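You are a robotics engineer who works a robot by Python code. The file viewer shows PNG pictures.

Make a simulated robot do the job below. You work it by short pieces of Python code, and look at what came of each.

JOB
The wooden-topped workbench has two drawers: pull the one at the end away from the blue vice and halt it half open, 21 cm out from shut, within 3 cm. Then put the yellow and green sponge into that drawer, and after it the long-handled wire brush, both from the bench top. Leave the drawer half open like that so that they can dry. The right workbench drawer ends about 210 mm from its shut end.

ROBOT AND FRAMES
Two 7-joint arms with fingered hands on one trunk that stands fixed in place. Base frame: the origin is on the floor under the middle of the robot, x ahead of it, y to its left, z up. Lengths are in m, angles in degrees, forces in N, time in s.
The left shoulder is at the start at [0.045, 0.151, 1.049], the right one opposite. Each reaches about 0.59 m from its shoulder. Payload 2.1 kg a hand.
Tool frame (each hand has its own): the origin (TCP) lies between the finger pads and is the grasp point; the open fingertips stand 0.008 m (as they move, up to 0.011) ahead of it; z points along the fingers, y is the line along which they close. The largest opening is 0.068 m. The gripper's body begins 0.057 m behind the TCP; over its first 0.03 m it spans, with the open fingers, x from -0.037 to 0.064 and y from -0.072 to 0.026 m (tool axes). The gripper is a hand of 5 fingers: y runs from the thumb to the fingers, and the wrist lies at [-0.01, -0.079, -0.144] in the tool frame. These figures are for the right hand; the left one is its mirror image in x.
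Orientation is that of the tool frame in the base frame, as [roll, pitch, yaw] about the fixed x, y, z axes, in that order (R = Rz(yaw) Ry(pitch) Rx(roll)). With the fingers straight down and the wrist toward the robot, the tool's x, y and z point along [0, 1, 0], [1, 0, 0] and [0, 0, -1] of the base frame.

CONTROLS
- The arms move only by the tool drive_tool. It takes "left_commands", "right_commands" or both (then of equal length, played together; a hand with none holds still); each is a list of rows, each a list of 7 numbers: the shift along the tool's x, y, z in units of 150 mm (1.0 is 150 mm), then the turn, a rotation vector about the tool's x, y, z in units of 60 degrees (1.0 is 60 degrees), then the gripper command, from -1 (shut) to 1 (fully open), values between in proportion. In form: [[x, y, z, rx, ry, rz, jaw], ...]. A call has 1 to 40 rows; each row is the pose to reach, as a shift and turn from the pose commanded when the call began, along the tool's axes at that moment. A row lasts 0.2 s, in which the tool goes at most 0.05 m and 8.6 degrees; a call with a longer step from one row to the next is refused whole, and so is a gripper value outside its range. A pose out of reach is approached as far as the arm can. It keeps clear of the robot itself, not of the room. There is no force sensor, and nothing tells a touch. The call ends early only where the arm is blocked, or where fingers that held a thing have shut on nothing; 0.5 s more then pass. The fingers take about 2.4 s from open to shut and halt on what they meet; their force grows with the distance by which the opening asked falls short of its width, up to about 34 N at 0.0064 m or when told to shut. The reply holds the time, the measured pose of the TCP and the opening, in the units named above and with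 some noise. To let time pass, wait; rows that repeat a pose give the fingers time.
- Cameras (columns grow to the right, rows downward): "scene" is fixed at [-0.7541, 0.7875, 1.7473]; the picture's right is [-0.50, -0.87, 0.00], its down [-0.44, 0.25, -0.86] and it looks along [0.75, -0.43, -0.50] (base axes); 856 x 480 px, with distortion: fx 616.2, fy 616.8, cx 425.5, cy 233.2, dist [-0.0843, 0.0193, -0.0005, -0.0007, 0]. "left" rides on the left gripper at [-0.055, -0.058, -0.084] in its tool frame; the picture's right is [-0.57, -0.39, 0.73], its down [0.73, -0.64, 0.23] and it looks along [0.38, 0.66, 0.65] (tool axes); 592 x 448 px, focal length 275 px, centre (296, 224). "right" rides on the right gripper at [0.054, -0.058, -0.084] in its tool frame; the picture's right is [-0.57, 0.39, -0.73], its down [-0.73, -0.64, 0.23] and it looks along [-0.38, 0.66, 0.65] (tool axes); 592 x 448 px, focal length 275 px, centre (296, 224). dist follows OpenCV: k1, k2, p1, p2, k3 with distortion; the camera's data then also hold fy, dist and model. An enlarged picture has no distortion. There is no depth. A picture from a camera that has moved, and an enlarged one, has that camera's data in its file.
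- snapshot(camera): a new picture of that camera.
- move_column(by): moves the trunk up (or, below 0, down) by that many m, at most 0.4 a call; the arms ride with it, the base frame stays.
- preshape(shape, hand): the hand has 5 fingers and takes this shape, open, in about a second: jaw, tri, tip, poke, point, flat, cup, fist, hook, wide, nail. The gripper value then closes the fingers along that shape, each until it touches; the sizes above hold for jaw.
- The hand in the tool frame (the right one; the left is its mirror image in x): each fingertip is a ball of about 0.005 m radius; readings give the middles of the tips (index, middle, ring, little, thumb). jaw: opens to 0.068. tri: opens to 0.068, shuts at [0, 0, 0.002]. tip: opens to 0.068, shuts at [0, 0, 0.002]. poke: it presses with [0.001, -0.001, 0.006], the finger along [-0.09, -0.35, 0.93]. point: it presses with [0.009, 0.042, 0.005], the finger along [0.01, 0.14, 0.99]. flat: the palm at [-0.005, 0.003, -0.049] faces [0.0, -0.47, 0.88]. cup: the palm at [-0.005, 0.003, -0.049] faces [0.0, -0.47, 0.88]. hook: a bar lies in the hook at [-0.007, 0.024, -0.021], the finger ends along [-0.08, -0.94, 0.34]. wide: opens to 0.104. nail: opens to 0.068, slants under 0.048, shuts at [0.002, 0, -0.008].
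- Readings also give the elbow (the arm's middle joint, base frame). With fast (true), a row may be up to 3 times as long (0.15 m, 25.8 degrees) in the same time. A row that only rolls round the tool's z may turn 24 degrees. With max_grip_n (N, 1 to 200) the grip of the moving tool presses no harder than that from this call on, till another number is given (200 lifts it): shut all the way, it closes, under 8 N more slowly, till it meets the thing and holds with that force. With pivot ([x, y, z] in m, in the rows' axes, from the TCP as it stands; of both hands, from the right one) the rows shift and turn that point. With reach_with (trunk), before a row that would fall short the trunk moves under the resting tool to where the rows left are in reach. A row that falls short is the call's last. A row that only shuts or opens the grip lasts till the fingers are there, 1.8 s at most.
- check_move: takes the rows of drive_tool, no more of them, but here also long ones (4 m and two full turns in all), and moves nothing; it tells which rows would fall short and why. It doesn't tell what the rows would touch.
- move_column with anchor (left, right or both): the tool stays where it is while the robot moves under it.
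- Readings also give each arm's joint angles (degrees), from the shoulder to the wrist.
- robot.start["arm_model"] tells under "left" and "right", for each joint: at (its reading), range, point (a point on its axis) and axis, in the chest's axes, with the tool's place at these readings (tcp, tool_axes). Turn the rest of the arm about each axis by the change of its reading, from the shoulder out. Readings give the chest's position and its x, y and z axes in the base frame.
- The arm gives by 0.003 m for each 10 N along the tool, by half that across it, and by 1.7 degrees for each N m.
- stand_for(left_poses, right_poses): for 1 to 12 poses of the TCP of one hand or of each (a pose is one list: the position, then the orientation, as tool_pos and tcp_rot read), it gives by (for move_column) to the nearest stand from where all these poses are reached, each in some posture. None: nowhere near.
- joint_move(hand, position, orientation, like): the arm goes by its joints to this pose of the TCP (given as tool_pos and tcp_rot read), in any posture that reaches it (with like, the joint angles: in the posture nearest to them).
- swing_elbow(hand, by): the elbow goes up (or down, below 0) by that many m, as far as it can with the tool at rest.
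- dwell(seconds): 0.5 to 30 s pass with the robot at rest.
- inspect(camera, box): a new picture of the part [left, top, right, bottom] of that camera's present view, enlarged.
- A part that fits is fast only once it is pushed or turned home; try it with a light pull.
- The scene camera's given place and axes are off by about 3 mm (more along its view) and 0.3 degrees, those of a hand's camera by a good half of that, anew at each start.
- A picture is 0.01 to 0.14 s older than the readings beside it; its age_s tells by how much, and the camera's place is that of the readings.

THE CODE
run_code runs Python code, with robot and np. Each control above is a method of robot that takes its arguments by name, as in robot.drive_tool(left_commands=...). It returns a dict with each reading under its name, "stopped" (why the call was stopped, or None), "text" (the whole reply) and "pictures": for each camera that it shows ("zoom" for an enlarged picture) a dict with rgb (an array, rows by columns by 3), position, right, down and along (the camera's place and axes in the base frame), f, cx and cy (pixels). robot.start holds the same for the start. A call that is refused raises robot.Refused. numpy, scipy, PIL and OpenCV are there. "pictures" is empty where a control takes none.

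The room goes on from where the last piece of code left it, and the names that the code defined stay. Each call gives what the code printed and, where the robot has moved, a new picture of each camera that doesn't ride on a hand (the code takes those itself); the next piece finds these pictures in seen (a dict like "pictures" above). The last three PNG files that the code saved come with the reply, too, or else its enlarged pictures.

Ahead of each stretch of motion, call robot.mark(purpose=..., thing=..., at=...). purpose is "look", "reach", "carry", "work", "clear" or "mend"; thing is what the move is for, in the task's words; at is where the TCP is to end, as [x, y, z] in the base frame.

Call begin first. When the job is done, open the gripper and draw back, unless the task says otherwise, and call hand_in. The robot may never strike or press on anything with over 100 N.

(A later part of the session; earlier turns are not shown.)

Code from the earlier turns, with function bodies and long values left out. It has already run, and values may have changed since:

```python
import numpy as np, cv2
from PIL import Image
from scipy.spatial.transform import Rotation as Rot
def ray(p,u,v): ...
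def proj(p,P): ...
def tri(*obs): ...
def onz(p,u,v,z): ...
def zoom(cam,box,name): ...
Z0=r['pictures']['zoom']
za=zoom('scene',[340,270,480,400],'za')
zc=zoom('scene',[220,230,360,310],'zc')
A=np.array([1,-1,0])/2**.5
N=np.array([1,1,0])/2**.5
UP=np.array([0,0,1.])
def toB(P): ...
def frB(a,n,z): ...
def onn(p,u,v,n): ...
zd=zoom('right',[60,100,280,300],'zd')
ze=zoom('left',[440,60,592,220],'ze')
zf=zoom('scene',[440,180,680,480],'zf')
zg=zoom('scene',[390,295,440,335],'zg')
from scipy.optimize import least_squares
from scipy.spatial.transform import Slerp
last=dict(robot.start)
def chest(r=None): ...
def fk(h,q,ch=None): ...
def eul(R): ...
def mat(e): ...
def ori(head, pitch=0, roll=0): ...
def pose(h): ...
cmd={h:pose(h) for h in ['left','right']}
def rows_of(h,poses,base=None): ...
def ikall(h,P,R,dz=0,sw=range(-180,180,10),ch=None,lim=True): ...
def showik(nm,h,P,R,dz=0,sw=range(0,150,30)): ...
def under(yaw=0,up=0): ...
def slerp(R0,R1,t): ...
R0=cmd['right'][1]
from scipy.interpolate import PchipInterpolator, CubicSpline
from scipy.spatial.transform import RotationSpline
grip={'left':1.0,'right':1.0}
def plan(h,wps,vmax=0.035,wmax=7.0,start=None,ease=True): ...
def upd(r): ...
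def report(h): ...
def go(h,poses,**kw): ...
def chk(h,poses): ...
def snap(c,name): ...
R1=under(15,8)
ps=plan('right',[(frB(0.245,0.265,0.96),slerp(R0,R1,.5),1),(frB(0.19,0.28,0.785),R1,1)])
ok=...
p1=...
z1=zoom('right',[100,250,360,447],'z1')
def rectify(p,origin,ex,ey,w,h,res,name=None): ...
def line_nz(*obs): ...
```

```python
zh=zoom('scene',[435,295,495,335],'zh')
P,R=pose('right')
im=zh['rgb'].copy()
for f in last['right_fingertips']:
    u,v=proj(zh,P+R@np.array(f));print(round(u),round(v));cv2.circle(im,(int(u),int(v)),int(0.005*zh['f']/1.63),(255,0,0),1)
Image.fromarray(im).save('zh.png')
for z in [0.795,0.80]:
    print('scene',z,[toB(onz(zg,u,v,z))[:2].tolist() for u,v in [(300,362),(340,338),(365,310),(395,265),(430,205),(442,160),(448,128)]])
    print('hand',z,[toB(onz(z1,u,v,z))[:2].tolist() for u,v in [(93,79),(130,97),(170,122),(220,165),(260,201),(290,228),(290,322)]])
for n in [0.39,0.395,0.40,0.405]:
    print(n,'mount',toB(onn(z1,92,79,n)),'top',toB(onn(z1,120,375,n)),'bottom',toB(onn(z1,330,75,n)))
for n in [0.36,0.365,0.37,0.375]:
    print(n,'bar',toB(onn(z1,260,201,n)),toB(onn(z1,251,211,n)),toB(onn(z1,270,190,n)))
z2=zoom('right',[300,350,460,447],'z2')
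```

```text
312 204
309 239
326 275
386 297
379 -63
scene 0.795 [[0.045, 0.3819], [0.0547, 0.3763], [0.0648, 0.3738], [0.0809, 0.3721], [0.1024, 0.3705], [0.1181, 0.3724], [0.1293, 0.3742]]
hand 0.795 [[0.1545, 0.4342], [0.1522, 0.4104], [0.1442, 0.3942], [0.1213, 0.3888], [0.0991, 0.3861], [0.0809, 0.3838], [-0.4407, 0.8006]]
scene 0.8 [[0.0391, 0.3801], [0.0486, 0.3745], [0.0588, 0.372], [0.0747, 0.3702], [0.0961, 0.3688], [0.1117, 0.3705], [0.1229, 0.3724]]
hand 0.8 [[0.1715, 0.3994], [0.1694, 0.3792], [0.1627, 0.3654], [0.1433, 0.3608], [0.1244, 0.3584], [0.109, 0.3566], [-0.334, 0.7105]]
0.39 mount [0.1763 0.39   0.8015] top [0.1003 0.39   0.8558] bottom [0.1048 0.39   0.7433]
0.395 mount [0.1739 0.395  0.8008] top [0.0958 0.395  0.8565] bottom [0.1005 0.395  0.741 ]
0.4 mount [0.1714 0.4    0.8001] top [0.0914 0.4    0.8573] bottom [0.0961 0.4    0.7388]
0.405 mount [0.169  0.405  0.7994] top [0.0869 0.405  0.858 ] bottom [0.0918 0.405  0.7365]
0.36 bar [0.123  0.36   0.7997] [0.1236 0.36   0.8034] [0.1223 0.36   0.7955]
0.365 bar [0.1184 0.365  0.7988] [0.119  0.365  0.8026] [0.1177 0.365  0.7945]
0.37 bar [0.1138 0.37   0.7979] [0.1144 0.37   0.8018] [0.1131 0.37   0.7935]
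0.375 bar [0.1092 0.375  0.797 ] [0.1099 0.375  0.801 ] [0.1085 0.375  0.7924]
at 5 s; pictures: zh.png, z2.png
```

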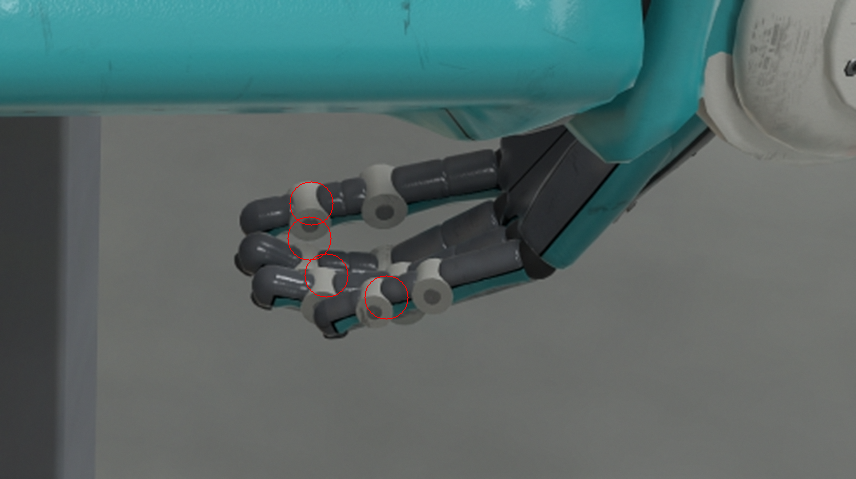

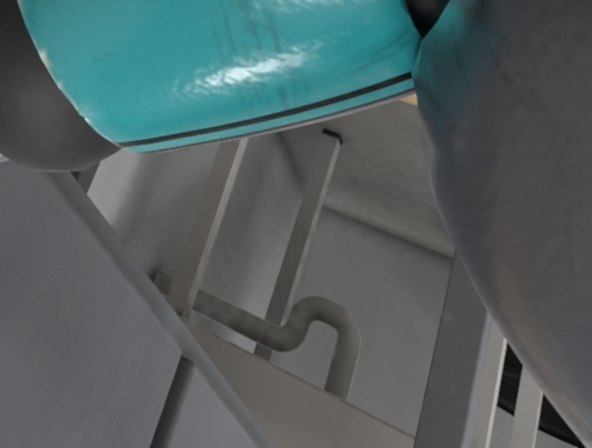

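```python
Pr,Rr=pose('right')
tipsN=np.array([[0.004,0.038,0.002],[-0.007,0.039,0.003],[-0.0185,0.039,0],[-0.028,0.037,-0.0115]])
known=[(zh,Pr+Rr@t,uv) for t,uv in zip(tipsN,[(260,218),(258,252),(273,286),(335,311)])]
feat=[([('scene',za,314,231),('left',p0left,497,395)],True),
([('scene',za,232,259),('left',p0left,448,422)],True),
([('scene',za,235,120),('left',p0left,408,292)],False),
([('scene',za,98,103),('left',p0left,340,290)],False),
([('scene',zc,726,204),('left',p0left,341,207)],False),
([('scene',zc,375,375),('left',p0left,294,277)],True),
([('scene',zc,676,24),('left',p0left,317,120)],False),
([('left',ze,73,76),('right',zd,78,76)],True),
([('right',p0right,86,93),('left',p0left,379,92)],False),
([('scene',Z0,646,152),('right',p0right,329,253)],True)]
def corr(p,c):
    M=np.c_[p['right'],p['down'],p['along']];M2=M@Rot.from_rotvec(c[:3]).as_matrix()
    q=dict(p);q['right'],q['down'],q['along']=M2.T;q['position']=p['position']+M@c[3:];return q
names=['scene','left','right']
def res(x):
    C={n:x[6*i:6*i+6] for i,n in enumerate(names)};zt=x[18];X=x[19:].reshape(-1,3);r=[]
    for n in names:
        k=1 if n=='scene' else .6
        r+=list(C[n][:3]/(np.radians(.3)*k))+list(C[n][3:]/(0.003*k))
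    for p,P,uv in known: r+=list((proj(corr(p,C['scene']),P)-uv)/p['f']/0.0012)
    for (obs,top),P in zip(feat,X):
        for n,p,u,v in obs: r+=list((proj(corr(p,C[n]),P)-(u,v))/p['f']/(0.0008 if n=='scene' else 0.004))
        if top: r.append((P[2]-zt)/0.0005)
    return np.array(r)
x0=np.r_[np.zeros(18),0.89,np.ravel([tri(*[o[1:] for o in obs])[0] for obs,_ in feat])]
sol=least_squares(res,x0,x_scale=0.003,loss='soft_l1')
CAL={n:sol.x[6*i:6*i+6] for i,n in enumerate(names)};ZT=sol.x[18]
print({n:(np.degrees(c[:3]).round(2),(c[3:]*1000).round(1)) for n,c in CAL.items()},'top',ZT,np.abs(sol.fun).max())
print([toB(P).tolist() for P in sol.x[19:].reshape(-1,3)])
cs=lambda p:corr(p,CAL['scene']);cl=lambda p:corr(p,CAL['left']);cr=lambda p:corr(p,CAL['right'])
print('bar',line_nz((cr(z1),260,201),(cs(zg),430,205)))
print('front bottom',line_nz((cr(z1),330,75),(cs(zg),370,260)))
print('scene',[toB(onz(cs(zg),u,v,0.80))[:2].tolist() for u,v in [(300,362),(340,338),(365,310),(395,265),(430,205),(442,160),(448,128)]])
print('corner?',toB(onz(cs(zg),420,175,0.74)),toB(onn(cr(z2),190,358,0.39)))
print('mount',toB(onn(cr(z1),92,79,0.39)),toB(onn(cr(z1),290,322,0.39)))
```

```text
{'scene': (array([ 0.1 ,  0.27, -0.35]), array([ 1.4,  0.2, -0.2])), 'left': (array([ 0.02,  0.04, -0.03]), array([ 0.4, -0.4, -0.2])), 'right': (array([-0.1 ,  0.01,  0.06]), array([ 0.2,  0.4, -0.3]))} top 0.8978079874547582 2.536902601544775
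[[-0.113, 0.3806, 0.8979], [-0.1492, 0.4184, 0.8978], [-0.0371, 0.4569, 0.9091], [-0.0448, 0.546, 0.9107], [0.0603, 0.5373, 0.9378], [-0.0349, 0.6511, 0.8978], [0.2431, 0.6377, 0.9045], [0.2329, 0.4737, 0.8978], [0.2403, 0.514, 0.9052], [0.5989, 0.354, 0.8978]]
bar [0.3601 0.8003]
front bottom [0.3871 0.7451]
scene [[0.045, 0.3714], [0.0547, 0.3658], [0.0649, 0.3635], [0.0809, 0.3616], [0.1025, 0.3602], [0.1182, 0.362], [0.1294, 0.3637]]
corner? [0.188  0.3867 0.74  ] [-0.271   0.39    0.7456]
mount [0.1758 0.39   0.802 ] [0.0446 0.39   0.8186]
at 5 s; pictures: none, as the robot has not moved
```

```python
for a in [0.11,0.13]:
  for yaw in [15,22,30,38]:
    for up in [0,10]:
        R=under(yaw,up)
        ps=[(frB(a+0.02,0.32,0.80),R,0),(frB(a,0.371,0.80),R,0)]+[(frB(a,n,0.80),R,-1) for n in [0.33,0.29,0.25,0.21,0.19,0.175,0.16,0.15,0.14]]
        print(a,yaw,up,end=' ');chk('right',ps)
```

```text
0.11 15 0 11 rows: right hand would fall short: row 4, 5, 6, 7, 8, 9, 10 (row 4: joint 5 at its end (1 is at the shoulder); short by 0.036 m and 0.0 degrees; another posture of the arm reaches the last pose; with reach_with the robot looks for a place from which the rows are in reach)
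0.11 15 10 11 rows: every row is in reach
0.11 22 0 11 rows: every row is in reach
0.11 22 10 11 rows: every row is in reach
0.11 30 0 11 rows: every row is in reach
0.11 30 10 11 rows: every row is in reach
0.11 38 0 11 rows: every row is in reach
0.11 38 10 11 rows: every row is in reach
0.13 15 0 11 rows: every row is in reach
0.13 15 10 11 rows: every row is in reach
0.13 22 0 11 rows: every row is in reach
0.13 22 10 11 rows: every row is in reach
0.13 30 0 11 rows: every row is in reach
0.13 30 10 11 rows: every row is in reach
0.13 38 0 11 rows: every row is in reach
0.13 38 10 11 rows: every row is in reach
at 5 s; pictures: scene
```

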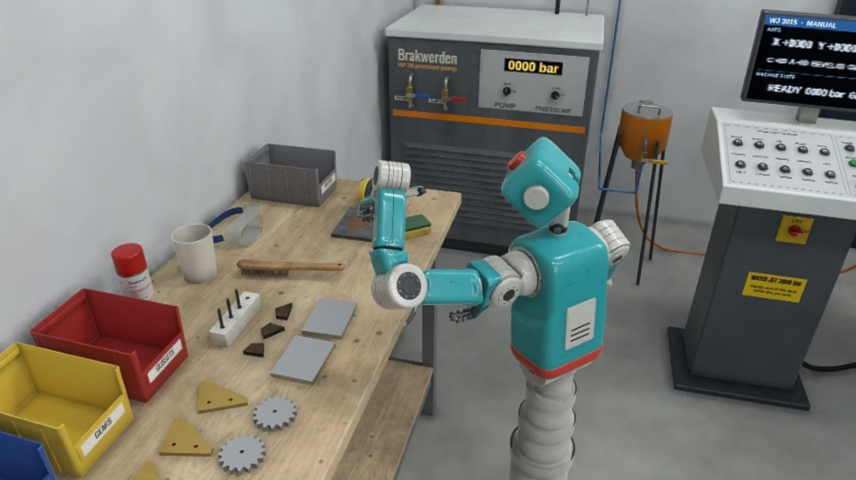

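```python
print('trunk silhouette',[toB(onz(cs(zf),346,262,z)).tolist() for z in [0.76,0.8,0.84]], line_nz((cs(zf),346,262),(cr(p1),530,80)))
RH=under(20,5)
ps=plan('right',[(frB(0.136,0.338,0.801),RH,0.2)],vmax=0.025)
if chk('right',ps+[(frB(0.125,n,0.801),RH,-1) for n in [0.371,0.33,0.29,0.25,0.21,0.19,0.175,0.16,0.15,0.14,0.13]]):
    robot.mark(purpose='reach',thing='handle of the right workbench drawer',at=[float(x) for x in frB(0.125,0.371,0.80)])
    go('right',ps)
    p2=snap('right','p2')
    z3=zoom('right',[60,180,400,447],'z3')
    print(last['right_fingertips'])
```

```text
trunk silhouette [[0.0803, 0.1119, 0.76], [0.0328, 0.1083, 0.8], [-0.0146, 0.1047, 0.84]] [0.1793 0.0195]
16 rows: every row is in reach
right t 6.7 stopped None B [0.1371 0.3375 0.7991] err mm [ 1.1 -0.5 -1.9] deg 0.2 open 0.0417 q [41.6, 13.2, -72.1, 94.0, -150.5, 35.3, 8.9] elbow [0.1762, -0.1759, 0.876] chest [0.0279, 0.002, 1.0517]
[[0.0042, 0.025, 0.0035], [-0.0074, 0.0248, 0.0029], [-0.0173, 0.0264, 0.0004], [-0.0289, 0.0277, -0.0082], [-0.0001, -0.0251, 0.0023]]
at 7 s; pictures: scene, p2.png, z3.png
```

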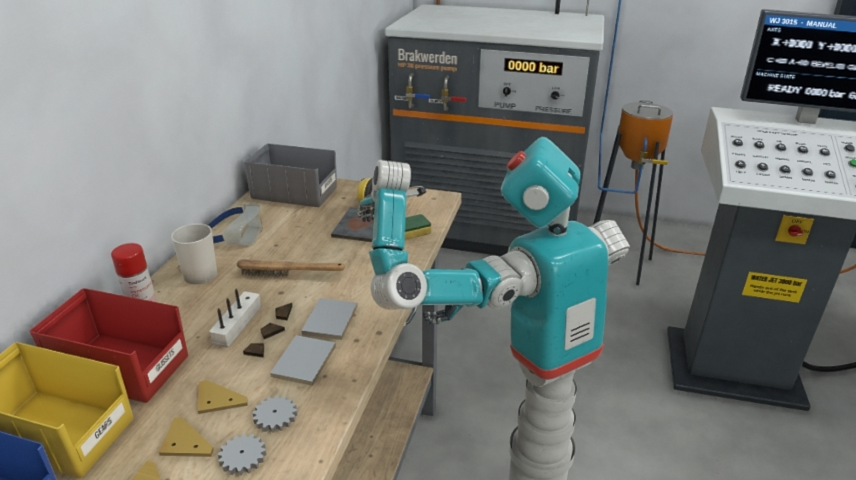

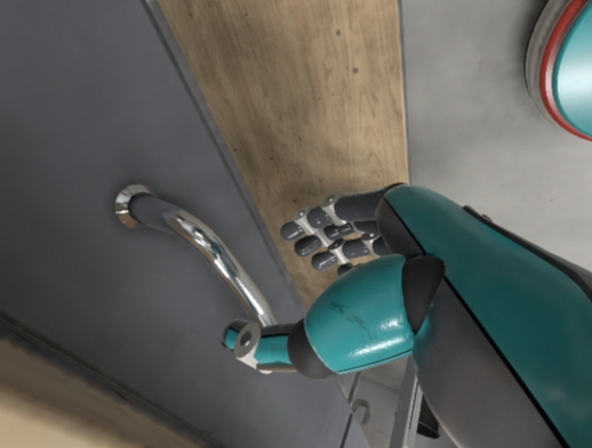

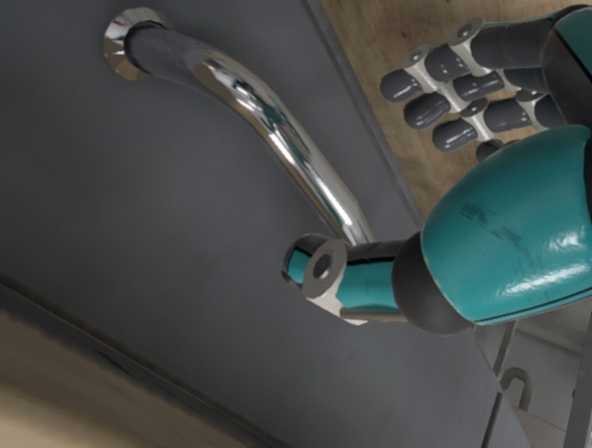

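```python
X,e=tri((cr(z1),93,79),(cr(z3),136,44));print('mount',toB(X),e)
print('bar',line_nz((cr(z1),260,201),(cs(zg),430,205),(cr(z3),322,185)),line_nz((cr(z1),260,201),(cr(z3),322,185)))
print('front bottom',line_nz((cr(z1),330,75),(cr(z3),362,120)))
print([toB(onz(cr(z3),u,v,0.8005))[:2].tolist() for u,v in [(150,47),(200,65),(245,92),(285,138),(322,185),(352,232)]])
print('toolcoords of bar',[(pose('right')[1].T@(frB(a,0.3605,0.8005)-frB(0.125,0.371,0.801))).round(4) for a in [0.10,0.11,0.12,0.13]])
zi=zoom('scene',[390,295,470,345],'zi')
```

```text
mount [0.1703 0.402  0.8004] [0.0006, 0.0006]
bar [0.3601 0.8005] [0.3614 0.8   ]
front bottom [0.4121 0.7338]
[[0.1701, 0.3965], [0.1656, 0.3783], [0.1578, 0.3668], [0.1414, 0.3631], [0.1214, 0.3606], [0.0957, 0.3613]]
toolcoords of bar [array([-0.0271,  0.0003, -0.0013]), array([-0.0177,  0.0001, -0.0047]), array([-0.0083, -0.0002, -0.0081]), array([ 0.0011, -0.0005, -0.0116])]
at 7 s; pictures: zi.png
```

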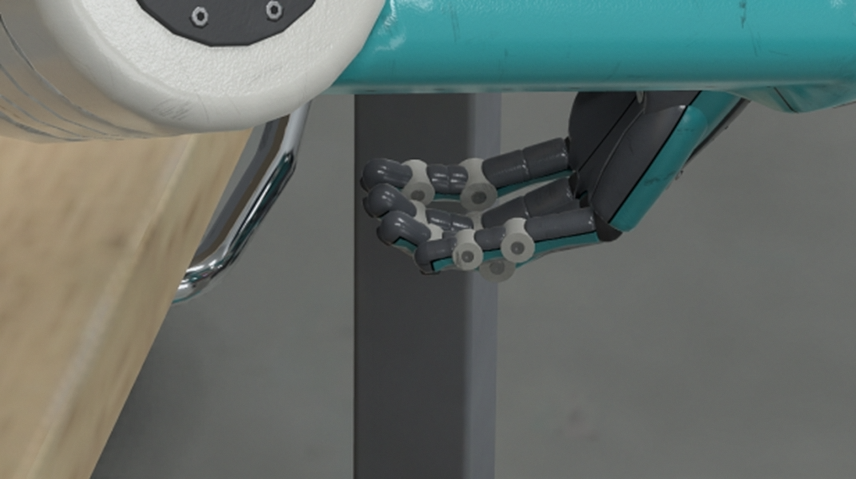

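```python
PH=frB(0.123,0.3715,0.802)
ps=plan('right',[(PH,RH,-0.1)],vmax=0.015)
ps+=[(PH,RH,-1.0)]
robot.mark(purpose='reach',thing='handle of the right workbench drawer',at=[float(x) for x in PH])
r=go('right',ps)
print(r['text'])
p3=snap('right','p3')
z4=zoom('right',[160,190,400,390],'z4')
```

```text
right t 9.4 stopped None B [0.1225 0.3716 0.8009] err mm [-0.5  0.1 -1.1] deg 0.3 open 0.0002 q [45.0, 4.2, -72.6, 82.6, -148.6, 33.7, 7.1] elbow [0.1889, -0.1427, 0.8822] chest [0.0296, 0.0034, 1.0515]
time: 9.4
left_tool_pos: [0.2507, 0.306, 1.1218]
left_tcp_rot: [-179.9, 0.0, 90.0]
left_opening: 0.0677
left_shape: jaw
left_fingertips: [[-0.0039, 0.0381, 0.0024], [0.0072, 0.0387, 0.0026], [0.0182, 0.0384, 0.0], [0.0283, 0.037, -0.0114], [-0.0004, -0.0397, 0.0005]]
left_joint angles: [12.3, 99.4, 50.8, 104.0, 102.9, -106.4, 22.1]
left_elbow: [0.0552, 0.3591, 1.1075]
right_tool_pos: [0.3494, 0.1761, 0.8009]
right_tcp_rot: [-85.0, -0.1, -24.7]
right_opening: 0.0002
right_shape: jaw
right_fingertips: [[0.0042, 0.0042, 0.0021], [-0.0079, 0.0061, 0.0025], [-0.018, 0.0097, 0.0], [-0.0286, 0.0029, -0.0077], [0.0003, -0.0034, 0.0016]]
right_joint angles: [45.0, 4.2, -72.6, 82.6, -148.6, 33.7, 7.1]
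right_elbow: [0.1889, -0.1427, 0.8822]
right joints allow a turn about the tool's z of: [80.0, -10.0]
trunk travel left (down, up): [-0.29, 0.614]
chest position: [0.0296, 0.0034, 1.0515]
chest axes: [[0.9932, -0.0003, -0.1166], [0.0, 1.0, -0.0027], [0.1166, 0.0027, 0.9932]]
at 9 s; pictures: scene, p3.png, z4.png
```

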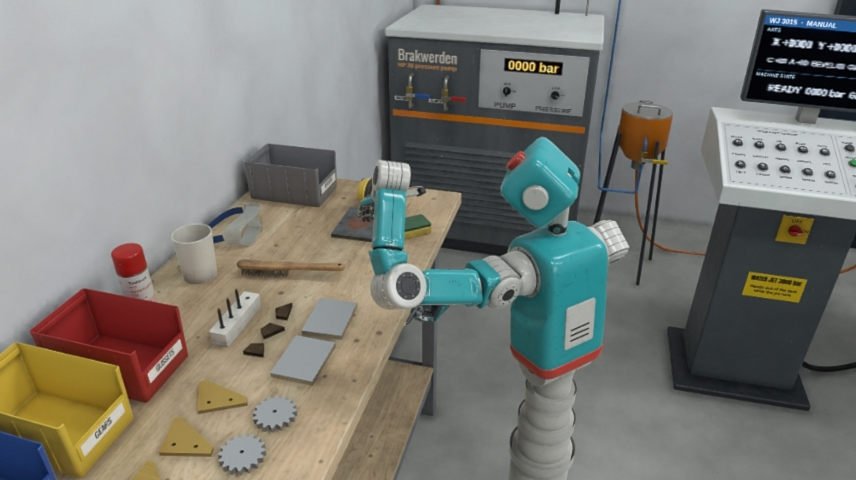

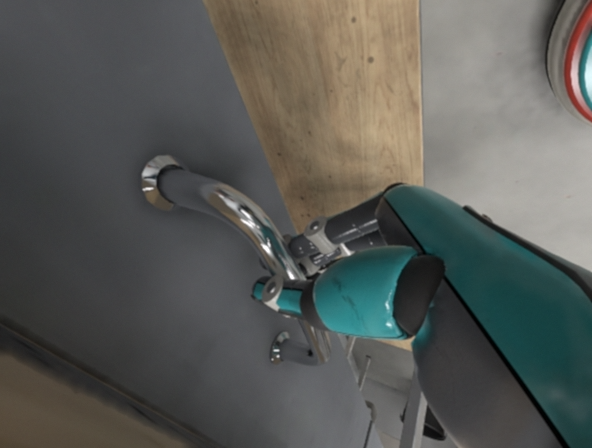

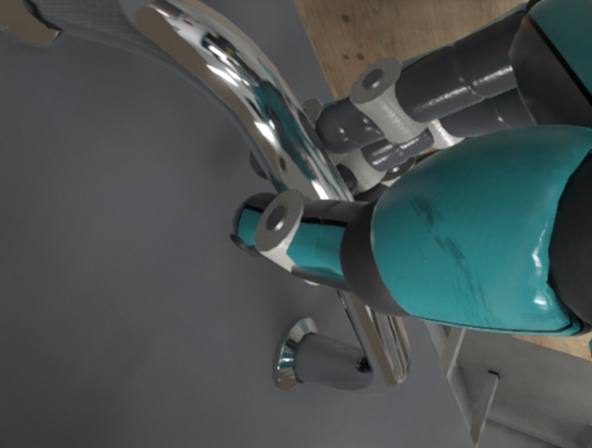

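```python
print('left mount',toB(onz(cr(z4),298,354,0.8004)),toB(onn(cr(z4),298,354,0.402)))
PE=PH-0.213*N
ps=plan('right',[(PE,RH,-1)],vmax=0.014)
if chk('right',ps):
    robot.mark(purpose='work',thing='right workbench drawer',at=[float(x) for x in PE])
    r=go('right',ps)
    print(last['right_fingertips'])
    p4=snap('right','p4')
    p4l=snap('left','p4l')
    zj=zoom('scene',[340,200,600,440],'zj')
```

```text
left mount [0.0395 0.4019 0.8004] [0.0393 0.402  0.8003]
17 rows: every row is in reach
right t 13.3 stopped None B [0.1219 0.1611 0.801 ] err mm [-1.1  2.6 -1. ] deg 0.5 open 0.0008 q [-8.6, 40.6, -47.2, 136.5, -158.2, 37.5, -10.0] elbow [0.0157, -0.278, 0.8717] chest [0.0277, 0.0027, 1.0515]
[[0.0037, 0.0027, 0.0013], [-0.0055, 0.0019, 0.0014], [-0.0174, 0.0089, -0.0006], [-0.0277, 0.0058, -0.0089], [0.0012, -0.0008, 0.0002]]
at 13 s; pictures: scene, p4.png, p4l.png, zj.png
```

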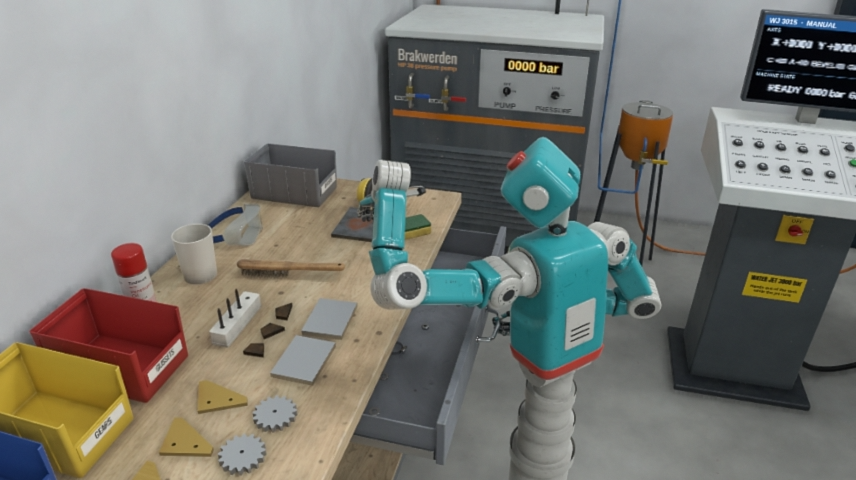

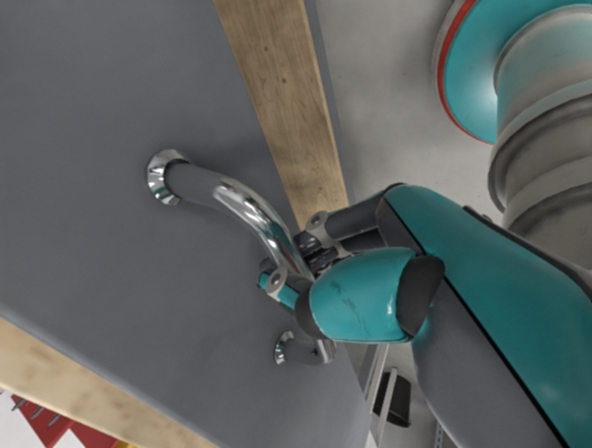

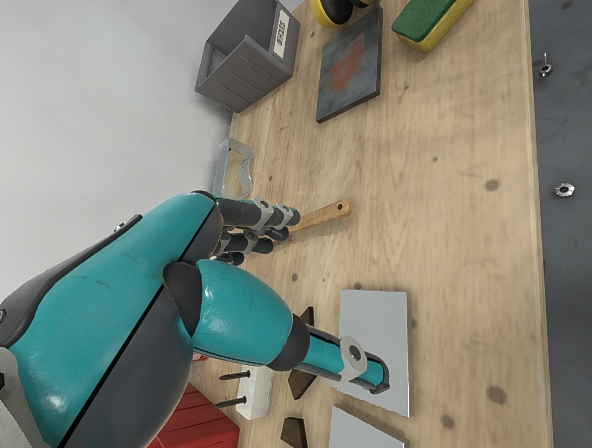

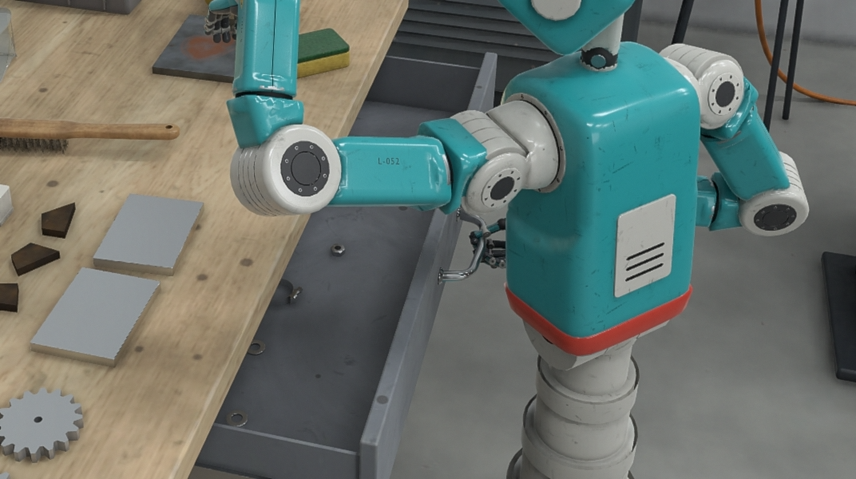

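```python
zk=zoom('scene',[340,300,520,470],'zk')
zl=zoom('left',[470,0,592,240],'zl')
def ona(p,u,v,a):
    o,d=ray(p,u,v);return o+d*(a-o@A)/(d@A)
print('mount before',toB(ona(cr(p3),162,183,0.170)),'now',toB(ona(cr(p4),168,177,0.170)))
print('left mount scene',toB(onz(cs(zj),441,276,0.8004)))
X,e=tri((cs(zj),338,250),(cl(p4l),565,190));print('nut',toB(X),e)
print('front top',[toB(onz(cs(zj),u,v,0.857)).tolist() for u,v in [(361,443),(377,445),(486,53),(496,54)]])
rectify(cs(seen['scene']),frB(-0.35,0.85,0.897),A,-N,1000,750,0.001,'top')
```

```text
mount before [0.17   0.4046 0.8013] now [0.17   0.193  0.7978]
left mount scene [0.0378 0.1883 0.8004]
nut [0.1114 0.3363 0.7513] [0.0007, 0.0007]
front top [[-0.2909, 0.2062, 0.857], [-0.2893, 0.1908, 0.857], [0.4931, 0.2094, 0.857], [0.4941, 0.1945, 0.857]]
at 13 s; pictures: zk.png, zl.png, top.png
```

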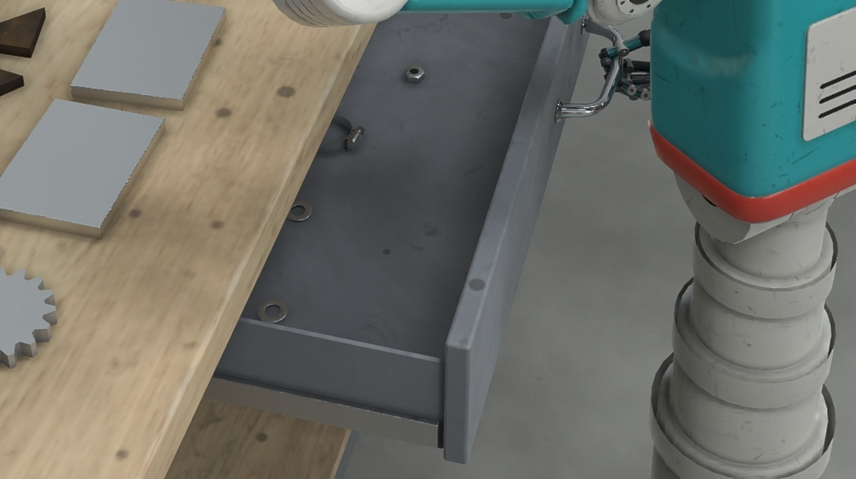

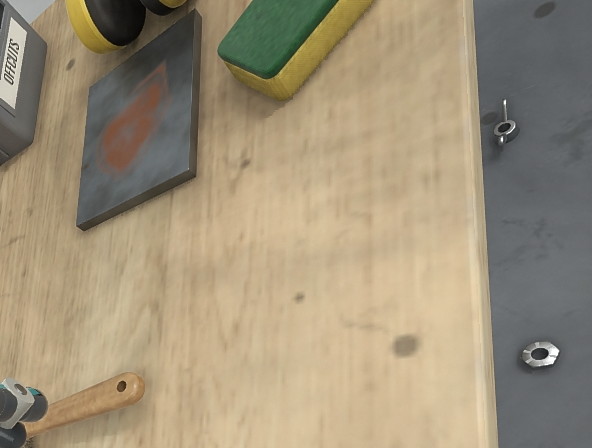

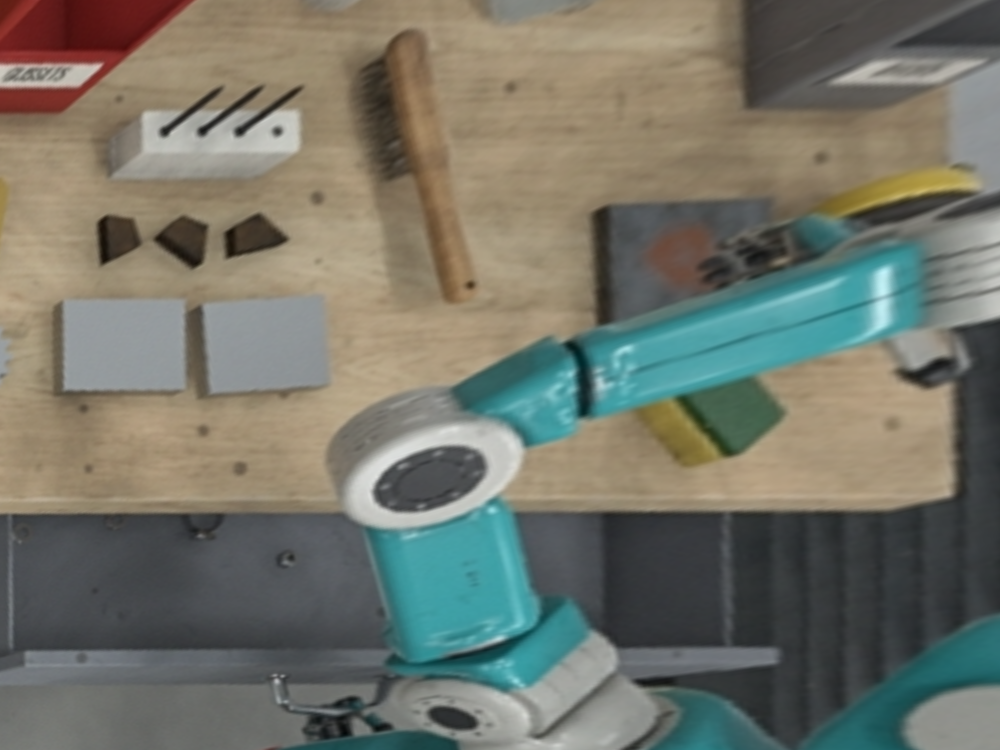

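```python
zs=zoom('scene',[385,200,450,250],'zs')
zb2=zoom('left',[230,170,390,270],'zb2')
for nm,h,P,R in [('spongeR','right',frB(0.323,0.431,0.912),ori(-4.5)),('spongeL','left',frB(0.323,0.431,0.912),ori(-4.5)),('brushL','left',frB(0.035,0.65,0.93),ori(-32)),('brushL20','left',frB(0.035,0.65,0.93),ori(-32,0,20)),('brushL30','left',frB(0.035,0.65,0.93),ori(-32,0,30)),('brushL40','left',frB(0.035,0.65,0.93),ori(-32,0,40)),('brushL2','left',frB(0.035,0.65,0.93),ori(148,0,-40))]:
    r=robot.stand_for(**{h+'_poses':[[float(x) for x in list(P)+list(eul(R))]]})
    print(nm,toB(R[:,2]),r['text'][:300])
```

```text
spongeR [ 0.  0. -1.] by: None
spongeL [ 0.  0. -1.] by: None
brushL [ 0.  0. -1.] by: None
brushL20 [-0.0769  0.3333 -0.9397] by: None
brushL30 [-0.1125  0.4872 -0.866 ] by: None
brushL40 [-0.1446  0.6263 -0.766 ] by: None
brushL2 [-0.1446  0.6263 -0.766 ] by: None
at 13 s; pictures: scene, zs.png, zb2.png
```

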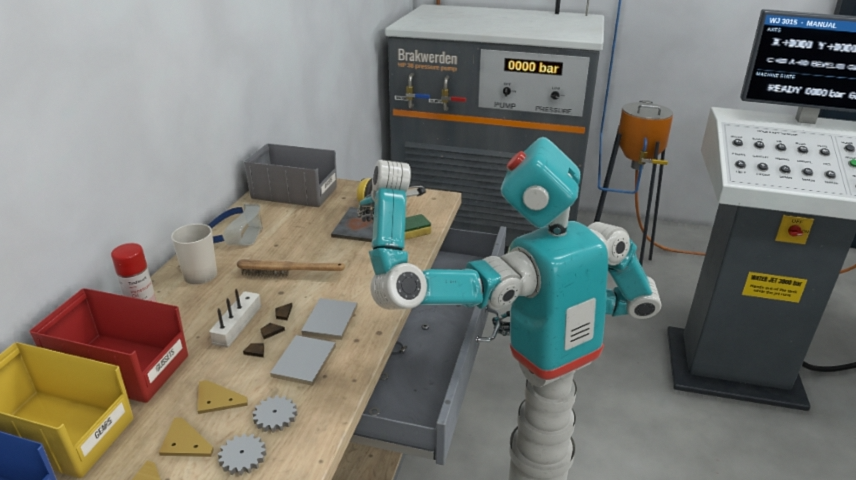

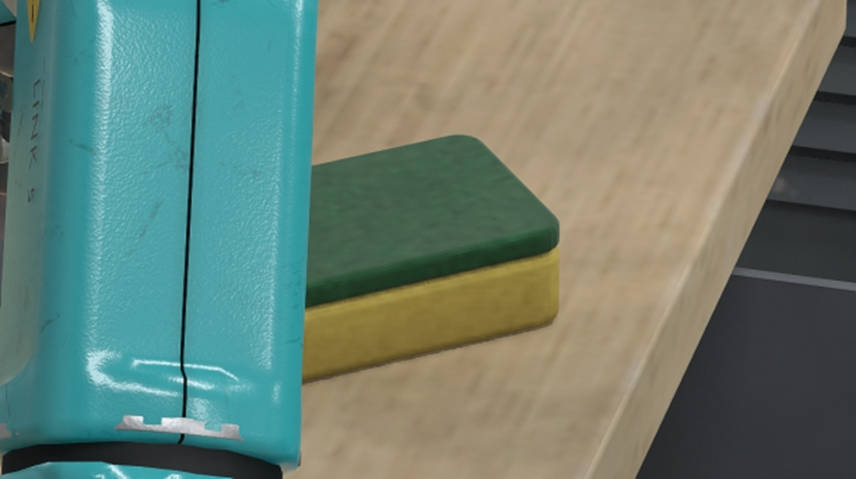

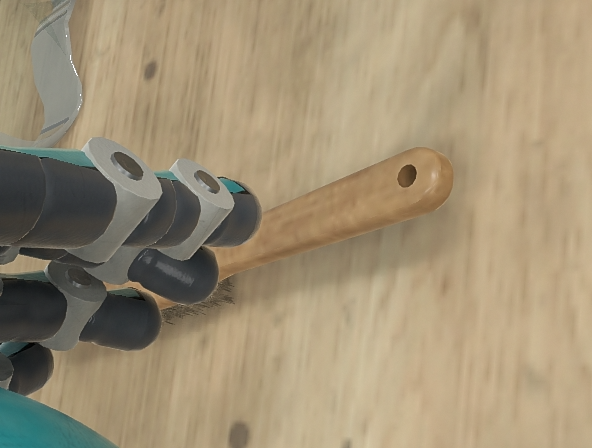

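```python
# sponge
print('sponge bottom scene',onz(cs(zs),304,381,ZT),onz(cs(zs),540,326,ZT))
for z in [0.925,0.928,0.931]:
    print(z,'scene near top edge',onz(cs(zs),307,284,z),onz(cs(zs),540,229,z),'far',onz(cs(zs),312,166,z),onz(cs(zs),445,136,z),'end',onz(cs(zs),520,180,z))
    print('   right: near',onz(cr(zd),207,150,z),onz(cr(zd),332,298,z),'far',onz(cr(zd),325,92,z),onz(cr(zd),426,223,z),'ends',onz(cr(zd),255,104,z),onz(cr(zd),395,273,z))
    print('   left: end',onz(cl(zl),243,62,z),'far',onz(cl(zl),235,22,z))
X,e=tri((cs(zc),726,204),(cl(zb2),407,176));print('hole',toB(X),e)
for z in [0.929,0.931]:
    print('brush axis scene',[toB(onz(cs(zc),u,v,z))[:2].tolist() for u,v in [(760,219),(700,218),(600,216),(470,214),(400,212),(160,203),(109,203)]])
    print('brush axis left',[toB(onz(cl(zb2),u,v,z))[:2].tolist() for u,v in [(452,168),(400,188),(340,210),(270,237)]])
print('bristles',toB(onz(cs(zc),140,273,ZT)),toB(onz(cs(zc),412,283,ZT)))
Sp=frB(0.323,0.431,0.912)
for pit,rol in [(0,0),(5,0),(10,0),(15,0)]:
    print('spongeL',pit,rol,end=' ');R=ori(-4.5,pit,rol);chk('left',[(Sp+[-.05,.05,.1],R,1),(Sp+[0,0,.05],R,1),(Sp,R,1)])
    showik('', 'left',Sp,R,sw=range(30,150,30))
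```

```text
sponge bottom scene [0.5083 0.1135 0.8978] [0.5024 0.04   0.8978]
0.925 scene near top edge [0.5143 0.109  0.925 ] [0.5096 0.0361 0.925 ] far [0.5743 0.0749 0.925 ] [0.5715 0.0322 0.925 ] end [0.5375 0.0264 0.925 ]
   right: near [0.5023 0.1189 0.925 ] [0.4953 0.0409 0.925 ] far [0.5686 0.1123 0.925 ] [0.5632 0.0333 0.925 ] ends [0.5344 0.1239 0.925 ] [0.5284 0.0275 0.925 ]
   left: end [0.5379 0.1224 0.925 ] far [0.5724 0.0991 0.925 ]
0.928 scene near top edge [0.5097 0.1114 0.928 ] [0.505  0.0388 0.928 ] far [0.5695 0.0775 0.928 ] [0.5666 0.0349 0.928 ] end [0.5328 0.0292 0.928 ]
   right: near [0.5007 0.1185 0.928 ] [0.4937 0.0414 0.928 ] far [0.5662 0.112  0.928 ] [0.5609 0.034  0.928 ] ends [0.5324 0.1235 0.928 ] [0.5265 0.0282 0.928 ]
   left: end [0.5342 0.1237 0.928 ] far [0.5684 0.1008 0.928 ]
0.931 scene near top edge [0.505  0.1139 0.931 ] [0.5004 0.0415 0.931 ] far [0.5646 0.0801 0.931 ] [0.5618 0.0377 0.931 ] end [0.5281 0.032  0.931 ]
   right: near [0.4991 0.1182 0.931 ] [0.4922 0.042  0.931 ] far [0.5638 0.1118 0.931 ] [0.5585 0.0346 0.931 ] ends [0.5304 0.1232 0.931 ] [0.5246 0.0289 0.931 ]
   left: end [0.5305 0.1251 0.931 ] far [0.5643 0.1024 0.931 ]
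hole [0.0598 0.5372 0.9384] [0.0004, 0.0004]
brush axis scene [[0.0668, 0.5261], [0.061, 0.5498], [0.0513, 0.5896], [0.0385, 0.6412], [0.0322, 0.6693], [0.0119, 0.7666], [0.0063, 0.7867]]
brush axis left [[0.0637, 0.5246], [0.0589, 0.5471], [0.0532, 0.5756], [0.045, 0.6128]]
brush axis scene [[0.064, 0.5249], [0.0581, 0.5486], [0.0486, 0.5882], [0.0357, 0.6397], [0.0293, 0.6677], [0.0092, 0.7648], [0.0036, 0.7848]]
brush axis left [[0.063, 0.523], [0.0582, 0.5454], [0.0525, 0.5736], [0.0444, 0.6107]]
bristles [0.0041 0.7763 0.8978] [0.0275 0.6653 0.8978]
spongeL 0 0 3 rows: left hand would fall short: row 1, 2, 3 (row 1: joint 1, 2 at its end (1 is at the shoulder); short by 0.006 m and 0.0 degrees; another posture of the arm reaches the last pose; with reach_with the robot looks for a place from which the rows are in reach)
 wrist dist 0.416
    30 [83, 0, -31, 35, -157, 71, -167] [0.261, 0.14, 1.019] 5
    30 [83, 0, -31, 35, 23, -71, 13] [0.261, 0.14, 1.019] 23
    60 [89, 6, -60, 35, -131, 65, -159] [0.263, 0.154, 1.033] 13
    60 [89, 6, -60, 35, 49, -65, 21] [0.263, 0.154, 1.033] 29
    90 [97, 9, -90, 35, -105, 57, -154] [0.263, 0.159, 1.053] 18
    90 [97, 9, -90, 35, 75, -57, 26] [0.263, 0.159, 1.053] 32
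    120 [106, 7, -120, 35, -77, 48, -153] [0.262, 0.154, 1.072] 19
    120 [106, 7, -120, 35, 103, -48, 27] [0.262, 0.154, 1.072] 27
spongeL 5 0 3 rows: left hand would fall short: row 2, 3 (row 2: joint 1, 2 at its end (1 is at the shoulder); short by 0.074 m and 0.0 degrees; another posture of the arm reaches the last pose; with reach_with the robot looks for a place from which the rows are in reach)
 wrist dist 0.403
    30 [76, 4, -31, 49, -159, 71, -163] [0.256, 0.153, 0.994] 5
    30 [76, 4, -31, 49, 21, -71, 17] [0.256, 0.153, 0.994] 27
    60 [85, 12, -60, 49, -137, 65, -152] [0.26, 0.176, 1.017] 20
    60 [85, 12, -60, 49, 43, -65, 28] [0.26, 0.176, 1.017] 35
    90 [96, 15, -90, 49, -114, 54, -143] [0.261, 0.184, 1.049] 29
    90 [96, 15, -90, 49, 66, -54, 37] [0.261, 0.184, 1.049] 38
    120 [108, 12, -120, 49, -89, 42, -140] [0.26, 0.175, 1.081] 27
    120 [108, 12, -120, 49, 91, -42, 40] [0.26, 0.175, 1.081] 27
spongeL 10 0 3 rows: left hand would fall short: row 2, 3 (row 2: joint 1, 2 at its end (1 is at the shoulder); short by 0.059 m and 0.0 degrees; another posture of the arm reaches the last pose; with reach_with the robot looks for a place from which the rows are in reach)
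 wrist dist 0.392
    30 [71, 6, -31, 58, -162, 70, -161] [0.25, 0.161, 0.976] 2
    30 [71, 6, -31, 58, 18, -70, 19] [0.25, 0.161, 0.976] 29
    60 [81, 16, -59, 58, -142, 63, -146] [0.255, 0.19, 1.005] 22
    60 [81, 16, -59, 58, 38, -63, 34] [0.255, 0.19, 1.005] 39
    90 [95, 19, -90, 58, -122, 52, -135] [0.258, 0.2, 1.044] 37
    90 [95, 19, -90, 58, 58, -52, 45] [0.258, 0.2, 1.044] 42
    120 [109, 16, -121, 58, -102, 38, -127] [0.257, 0.189, 1.084] 26
    120 [109, 16, -121, 58, 78, -38, 53] [0.257, 0.189, 1.084] 26
spongeL 15 0 3 rows: left hand would fall short: row 2, 3 (row 2: joint 1, 2 at its end (1 is at the shoulder); short by 0.047 m and 0.0 degrees; another posture of the arm reaches the last pose; with reach_with the robot looks for a place from which the rows are in reach)
 wrist dist 0.382
    30 [67, 8, -31, 65, 15, -67, 21] [0.244, 0.168, 0.961] 31
    60 [78, 19, -59, 65, -147, 61, -142] [0.251, 0.2, 0.994] 17
    60 [78, 19, -59, 65, 33, -61, 38] [0.251, 0.2, 0.994] 42
    90 [94, 23, -90, 65, -131, 50, -127] [0.255, 0.212, 1.04] 33
    90 [94, 23, -90, 65, 49, -50, 53] [0.255, 0.212, 1.04] 46
    120 [110, 18, -122, 65, -116, 36, -113] [0.255, 0.2, 1.085] 25
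    120 [110, 18, -122, 65, 64, -36, 67] [0.255, 0.2, 1.085] 25
at 13 s; pictures: scene
```

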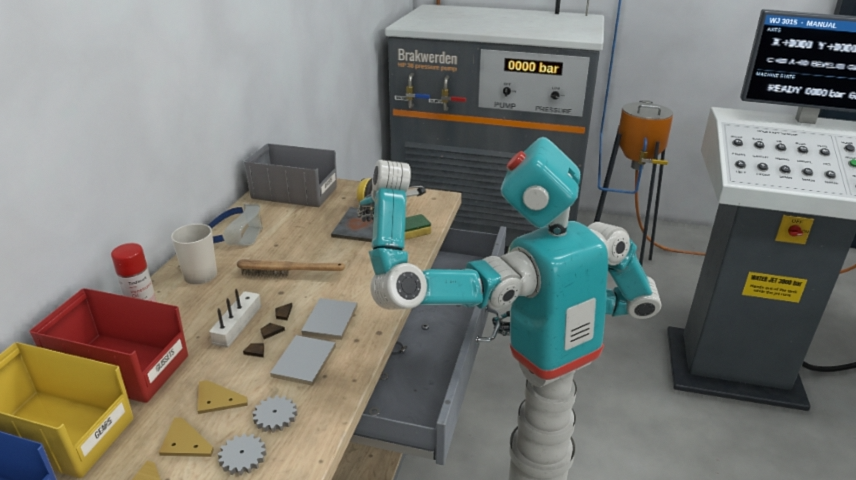

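```python
grip['right']=-0.1
PC=frB(0.235,0.095,0.805)
ps=[(PE,RH,-0.1)]+plan('right',[(frB(0.16,0.125,0.802),under(20,6),0.4),(PC,under(20,10),1.0)],vmax=0.022)
if chk('right',ps):
    robot.mark(purpose='clear',thing='handle of the right workbench drawer',at=[float(x) for x in PC])
    go('right',ps)
    p5=snap('right','p5')
    zj2=zoom('scene',[340,200,600,440],'zj2')
```

```text
9 rows: every row is in reach
right t 17.0 stopped None B [0.2352 0.0948 0.8056] err mm [ 0.2 -0.2  0.6] deg 0.4 open 0.0647 q [42.8, 80.5, -97.1, 125.9, -139.4, -11.5, -2.2] elbow [0.0798, -0.3596, 1.0006] chest [0.0286, -0.0006, 1.0504]
at 17 s; pictures: scene, p5.png, zj2.png
```

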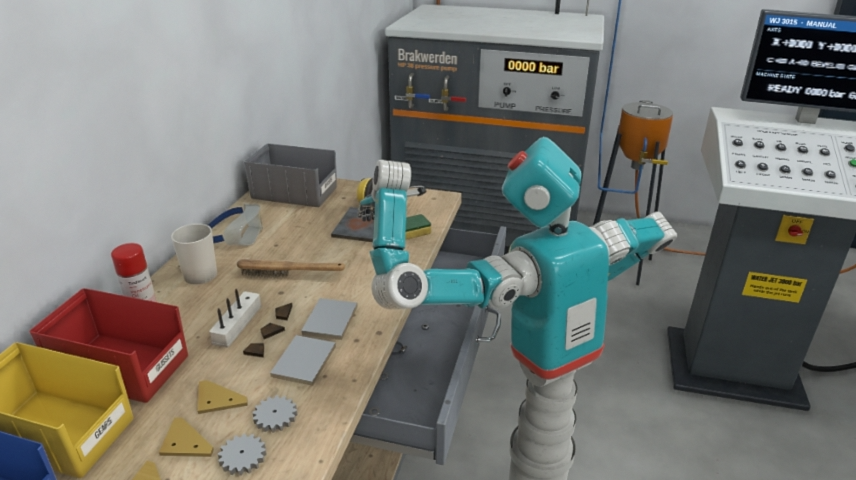

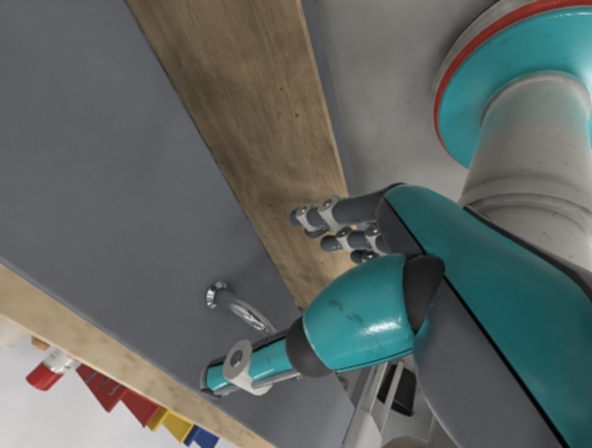

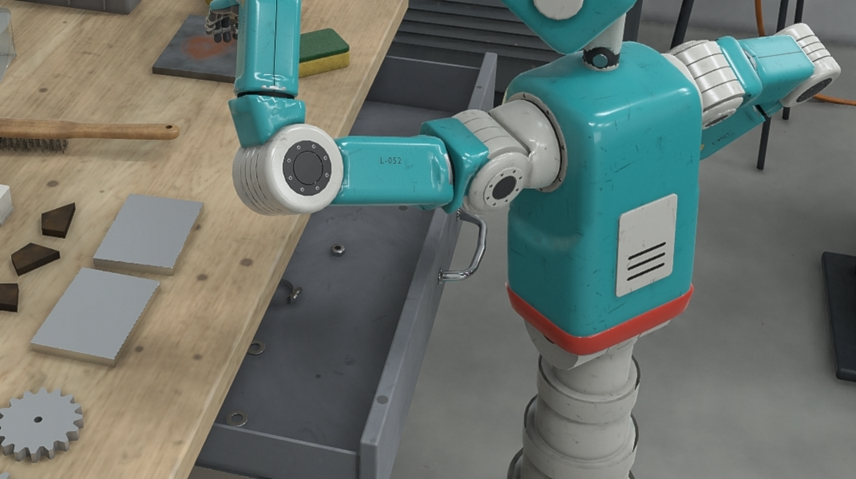

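```python
SC=np.array([0.531,0.077,0.915])
RS=ori(-4.5,9)
PS=SC-0.004*RS[:,0]
Ppre=PS+np.array([-0.025,0.005,0.07])
d,o=ikall('left',Ppre,RS,sw=[60,75,90,105]);print(d)
for x in o:print(x)
q0=np.array(last['left_joint angles']);q1=[x[1] for x in o if x[0]==90 and x[1][5]<0][0]
for t in np.linspace(0,1,9):
    P,R,pts=fk('left',q0+(q1-q0)*t);print(round(t,2),P.round(3),eul(R).round(0),pts[3].round(3))
PL0,RL0=cmd['left']
for mid,pit in [([0.30,0.27,1.03],10),([0.32,0.26,1.04],15),([0.30,0.27,1.06],15),([0.35,0.23,1.04],12)]:
    ps=plan('left',[(np.array(mid),ori(-1,pit),1),(Ppre,RS,1),(PS,RS,1)],vmax=0.03)
    print(mid,pit,end=' ');chk('left',ps)
```

```text
0.3713187496239377
(60, array([  88.,   21.,  -56.,   71., -136.,   79., -145.]), array([0.256, 0.206, 1.034]), 27)
(60, array([ 88.,  21., -56.,  71.,  44., -79.,  35.]), array([0.256, 0.206, 1.034]), 36)
(75, array([  97.,   25.,  -72.,   71., -126.,   72., -139.]), array([0.253, 0.217, 1.058]), 33)
(75, array([ 97.,  25., -72.,  71.,  54., -72.,  41.]), array([0.253, 0.217, 1.058]), 43)
(90, array([ 106.,   26.,  -88.,   71., -116.,   64., -134.]), array([0.249, 0.221, 1.083]), 38)
(90, array([106.,  26., -88.,  71.,  64., -64.,  46.]), array([0.249, 0.221, 1.083]), 49)
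(105, array([ 115.,   25., -105.,   71., -105.,   56., -130.]), array([0.244, 0.218, 1.109]), 42)
(105, array([ 115.,   25., -105.,   71.,   75.,  -56.,   50.]), array([0.244, 0.218, 1.109]), 42)
0.0 [0.247 0.302 1.124] [180.  -0.  90.] [0.055 0.36  1.105]
0.12 [0.273 0.327 1.089] [180.  13.  97.] [0.06  0.366 1.07 ]
0.25 [0.308 0.33  1.048] [-178.   23.  102.] [0.079 0.365 1.037]
0.38 [0.351 0.309 1.011] [-174.   30.  105.] [0.108 0.355 1.014]
0.5 [0.395 0.267 0.984] [-172.   32.  104.] [0.144 0.338 1.003]
0.62 [0.433 0.212 0.969] [-172.   30.  100.] [0.181 0.315 1.006]
0.75 [0.463 0.156 0.965] [-175.   24.   95.] [0.213 0.286 1.023]
0.88 [0.486 0.109 0.97 ] [179.  13.  89.] [0.237 0.254 1.05 ]
1.0 [0.507 0.079 0.989] [170.  -0.  85.] [0.249 0.221 1.084]
[0.3, 0.27, 1.03] 10 18 rows: every row is in reach
[0.32, 0.26, 1.04] 15 18 rows: every row is in reach
[0.3, 0.27, 1.06] 15 17 rows: every row is in reach
[0.35, 0.23, 1.04] 12 17 rows: left hand would fall short: row 13, 14, 15, 16, 17 (row 13: joint 1, 2 at its end (1 is at the shoulder); short by 0.013 m and 0.0 degrees; another posture of the arm reaches the last pose; with reach_with the robot looks for a place from which the rows are in reach)
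at 17 s; pictures: scene
```

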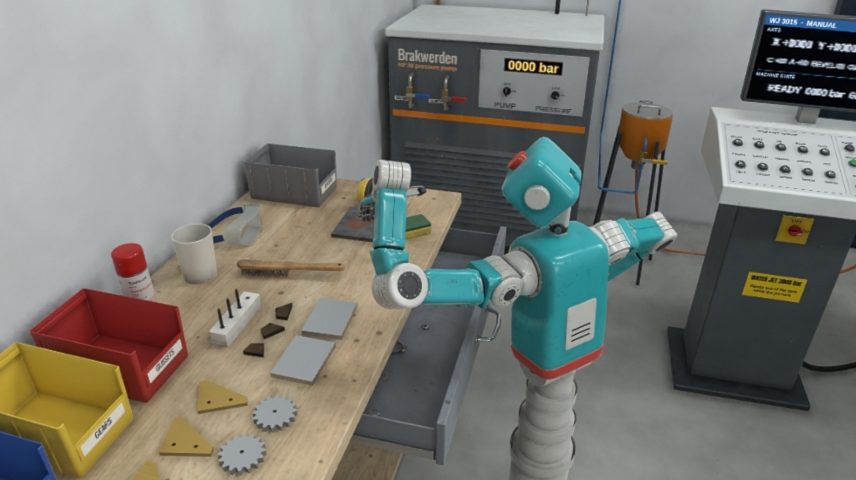

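```python
Ppre=PS+np.array([-0.02,0.005,0.085])
robot.mark(purpose='reach',thing='yellow and green sponge',at=[float(x) for x in PS])
r=robot.preshape(shape='wide',hand='left');upd(r)
r=robot.joint_move(hand='left',position=[float(x) for x in Ppre],orientation=[float(x) for x in eul(RS)],like=[108.,25.,-88.,68.,64.,-66.,45.]);upd(r)
cmd['left']=(Ppre,RS);report('left');print(last['left_fingertips'])
p6=snap('left','p6')
zs2=zoom('scene',[365,150,475,250],'zs2')
zd2=zoom('scene',[340,210,540,470],'zd2')
```

```text
left t 21.5 stopped None B [0.3087 0.4152 0.9991] err mm [ 2.8 -1.1 -0.9] deg 0.2 open 0.104 q [105.4, 24.1, -82.9, 68.4, 63.3, -67.8, 43.2] elbow [0.2519, 0.2154, 1.0851] chest [0.0296, 0.0002, 1.0505]
[[-0.0042, 0.0563, -0.0105], [0.0073, 0.0569, -0.0083], [0.0181, 0.0572, -0.0125], [0.0301, 0.0525, -0.0252], [-0.0004, -0.0556, -0.0096]]
at 22 s; pictures: scene, p6.png, zs2.png, zd2.png
```

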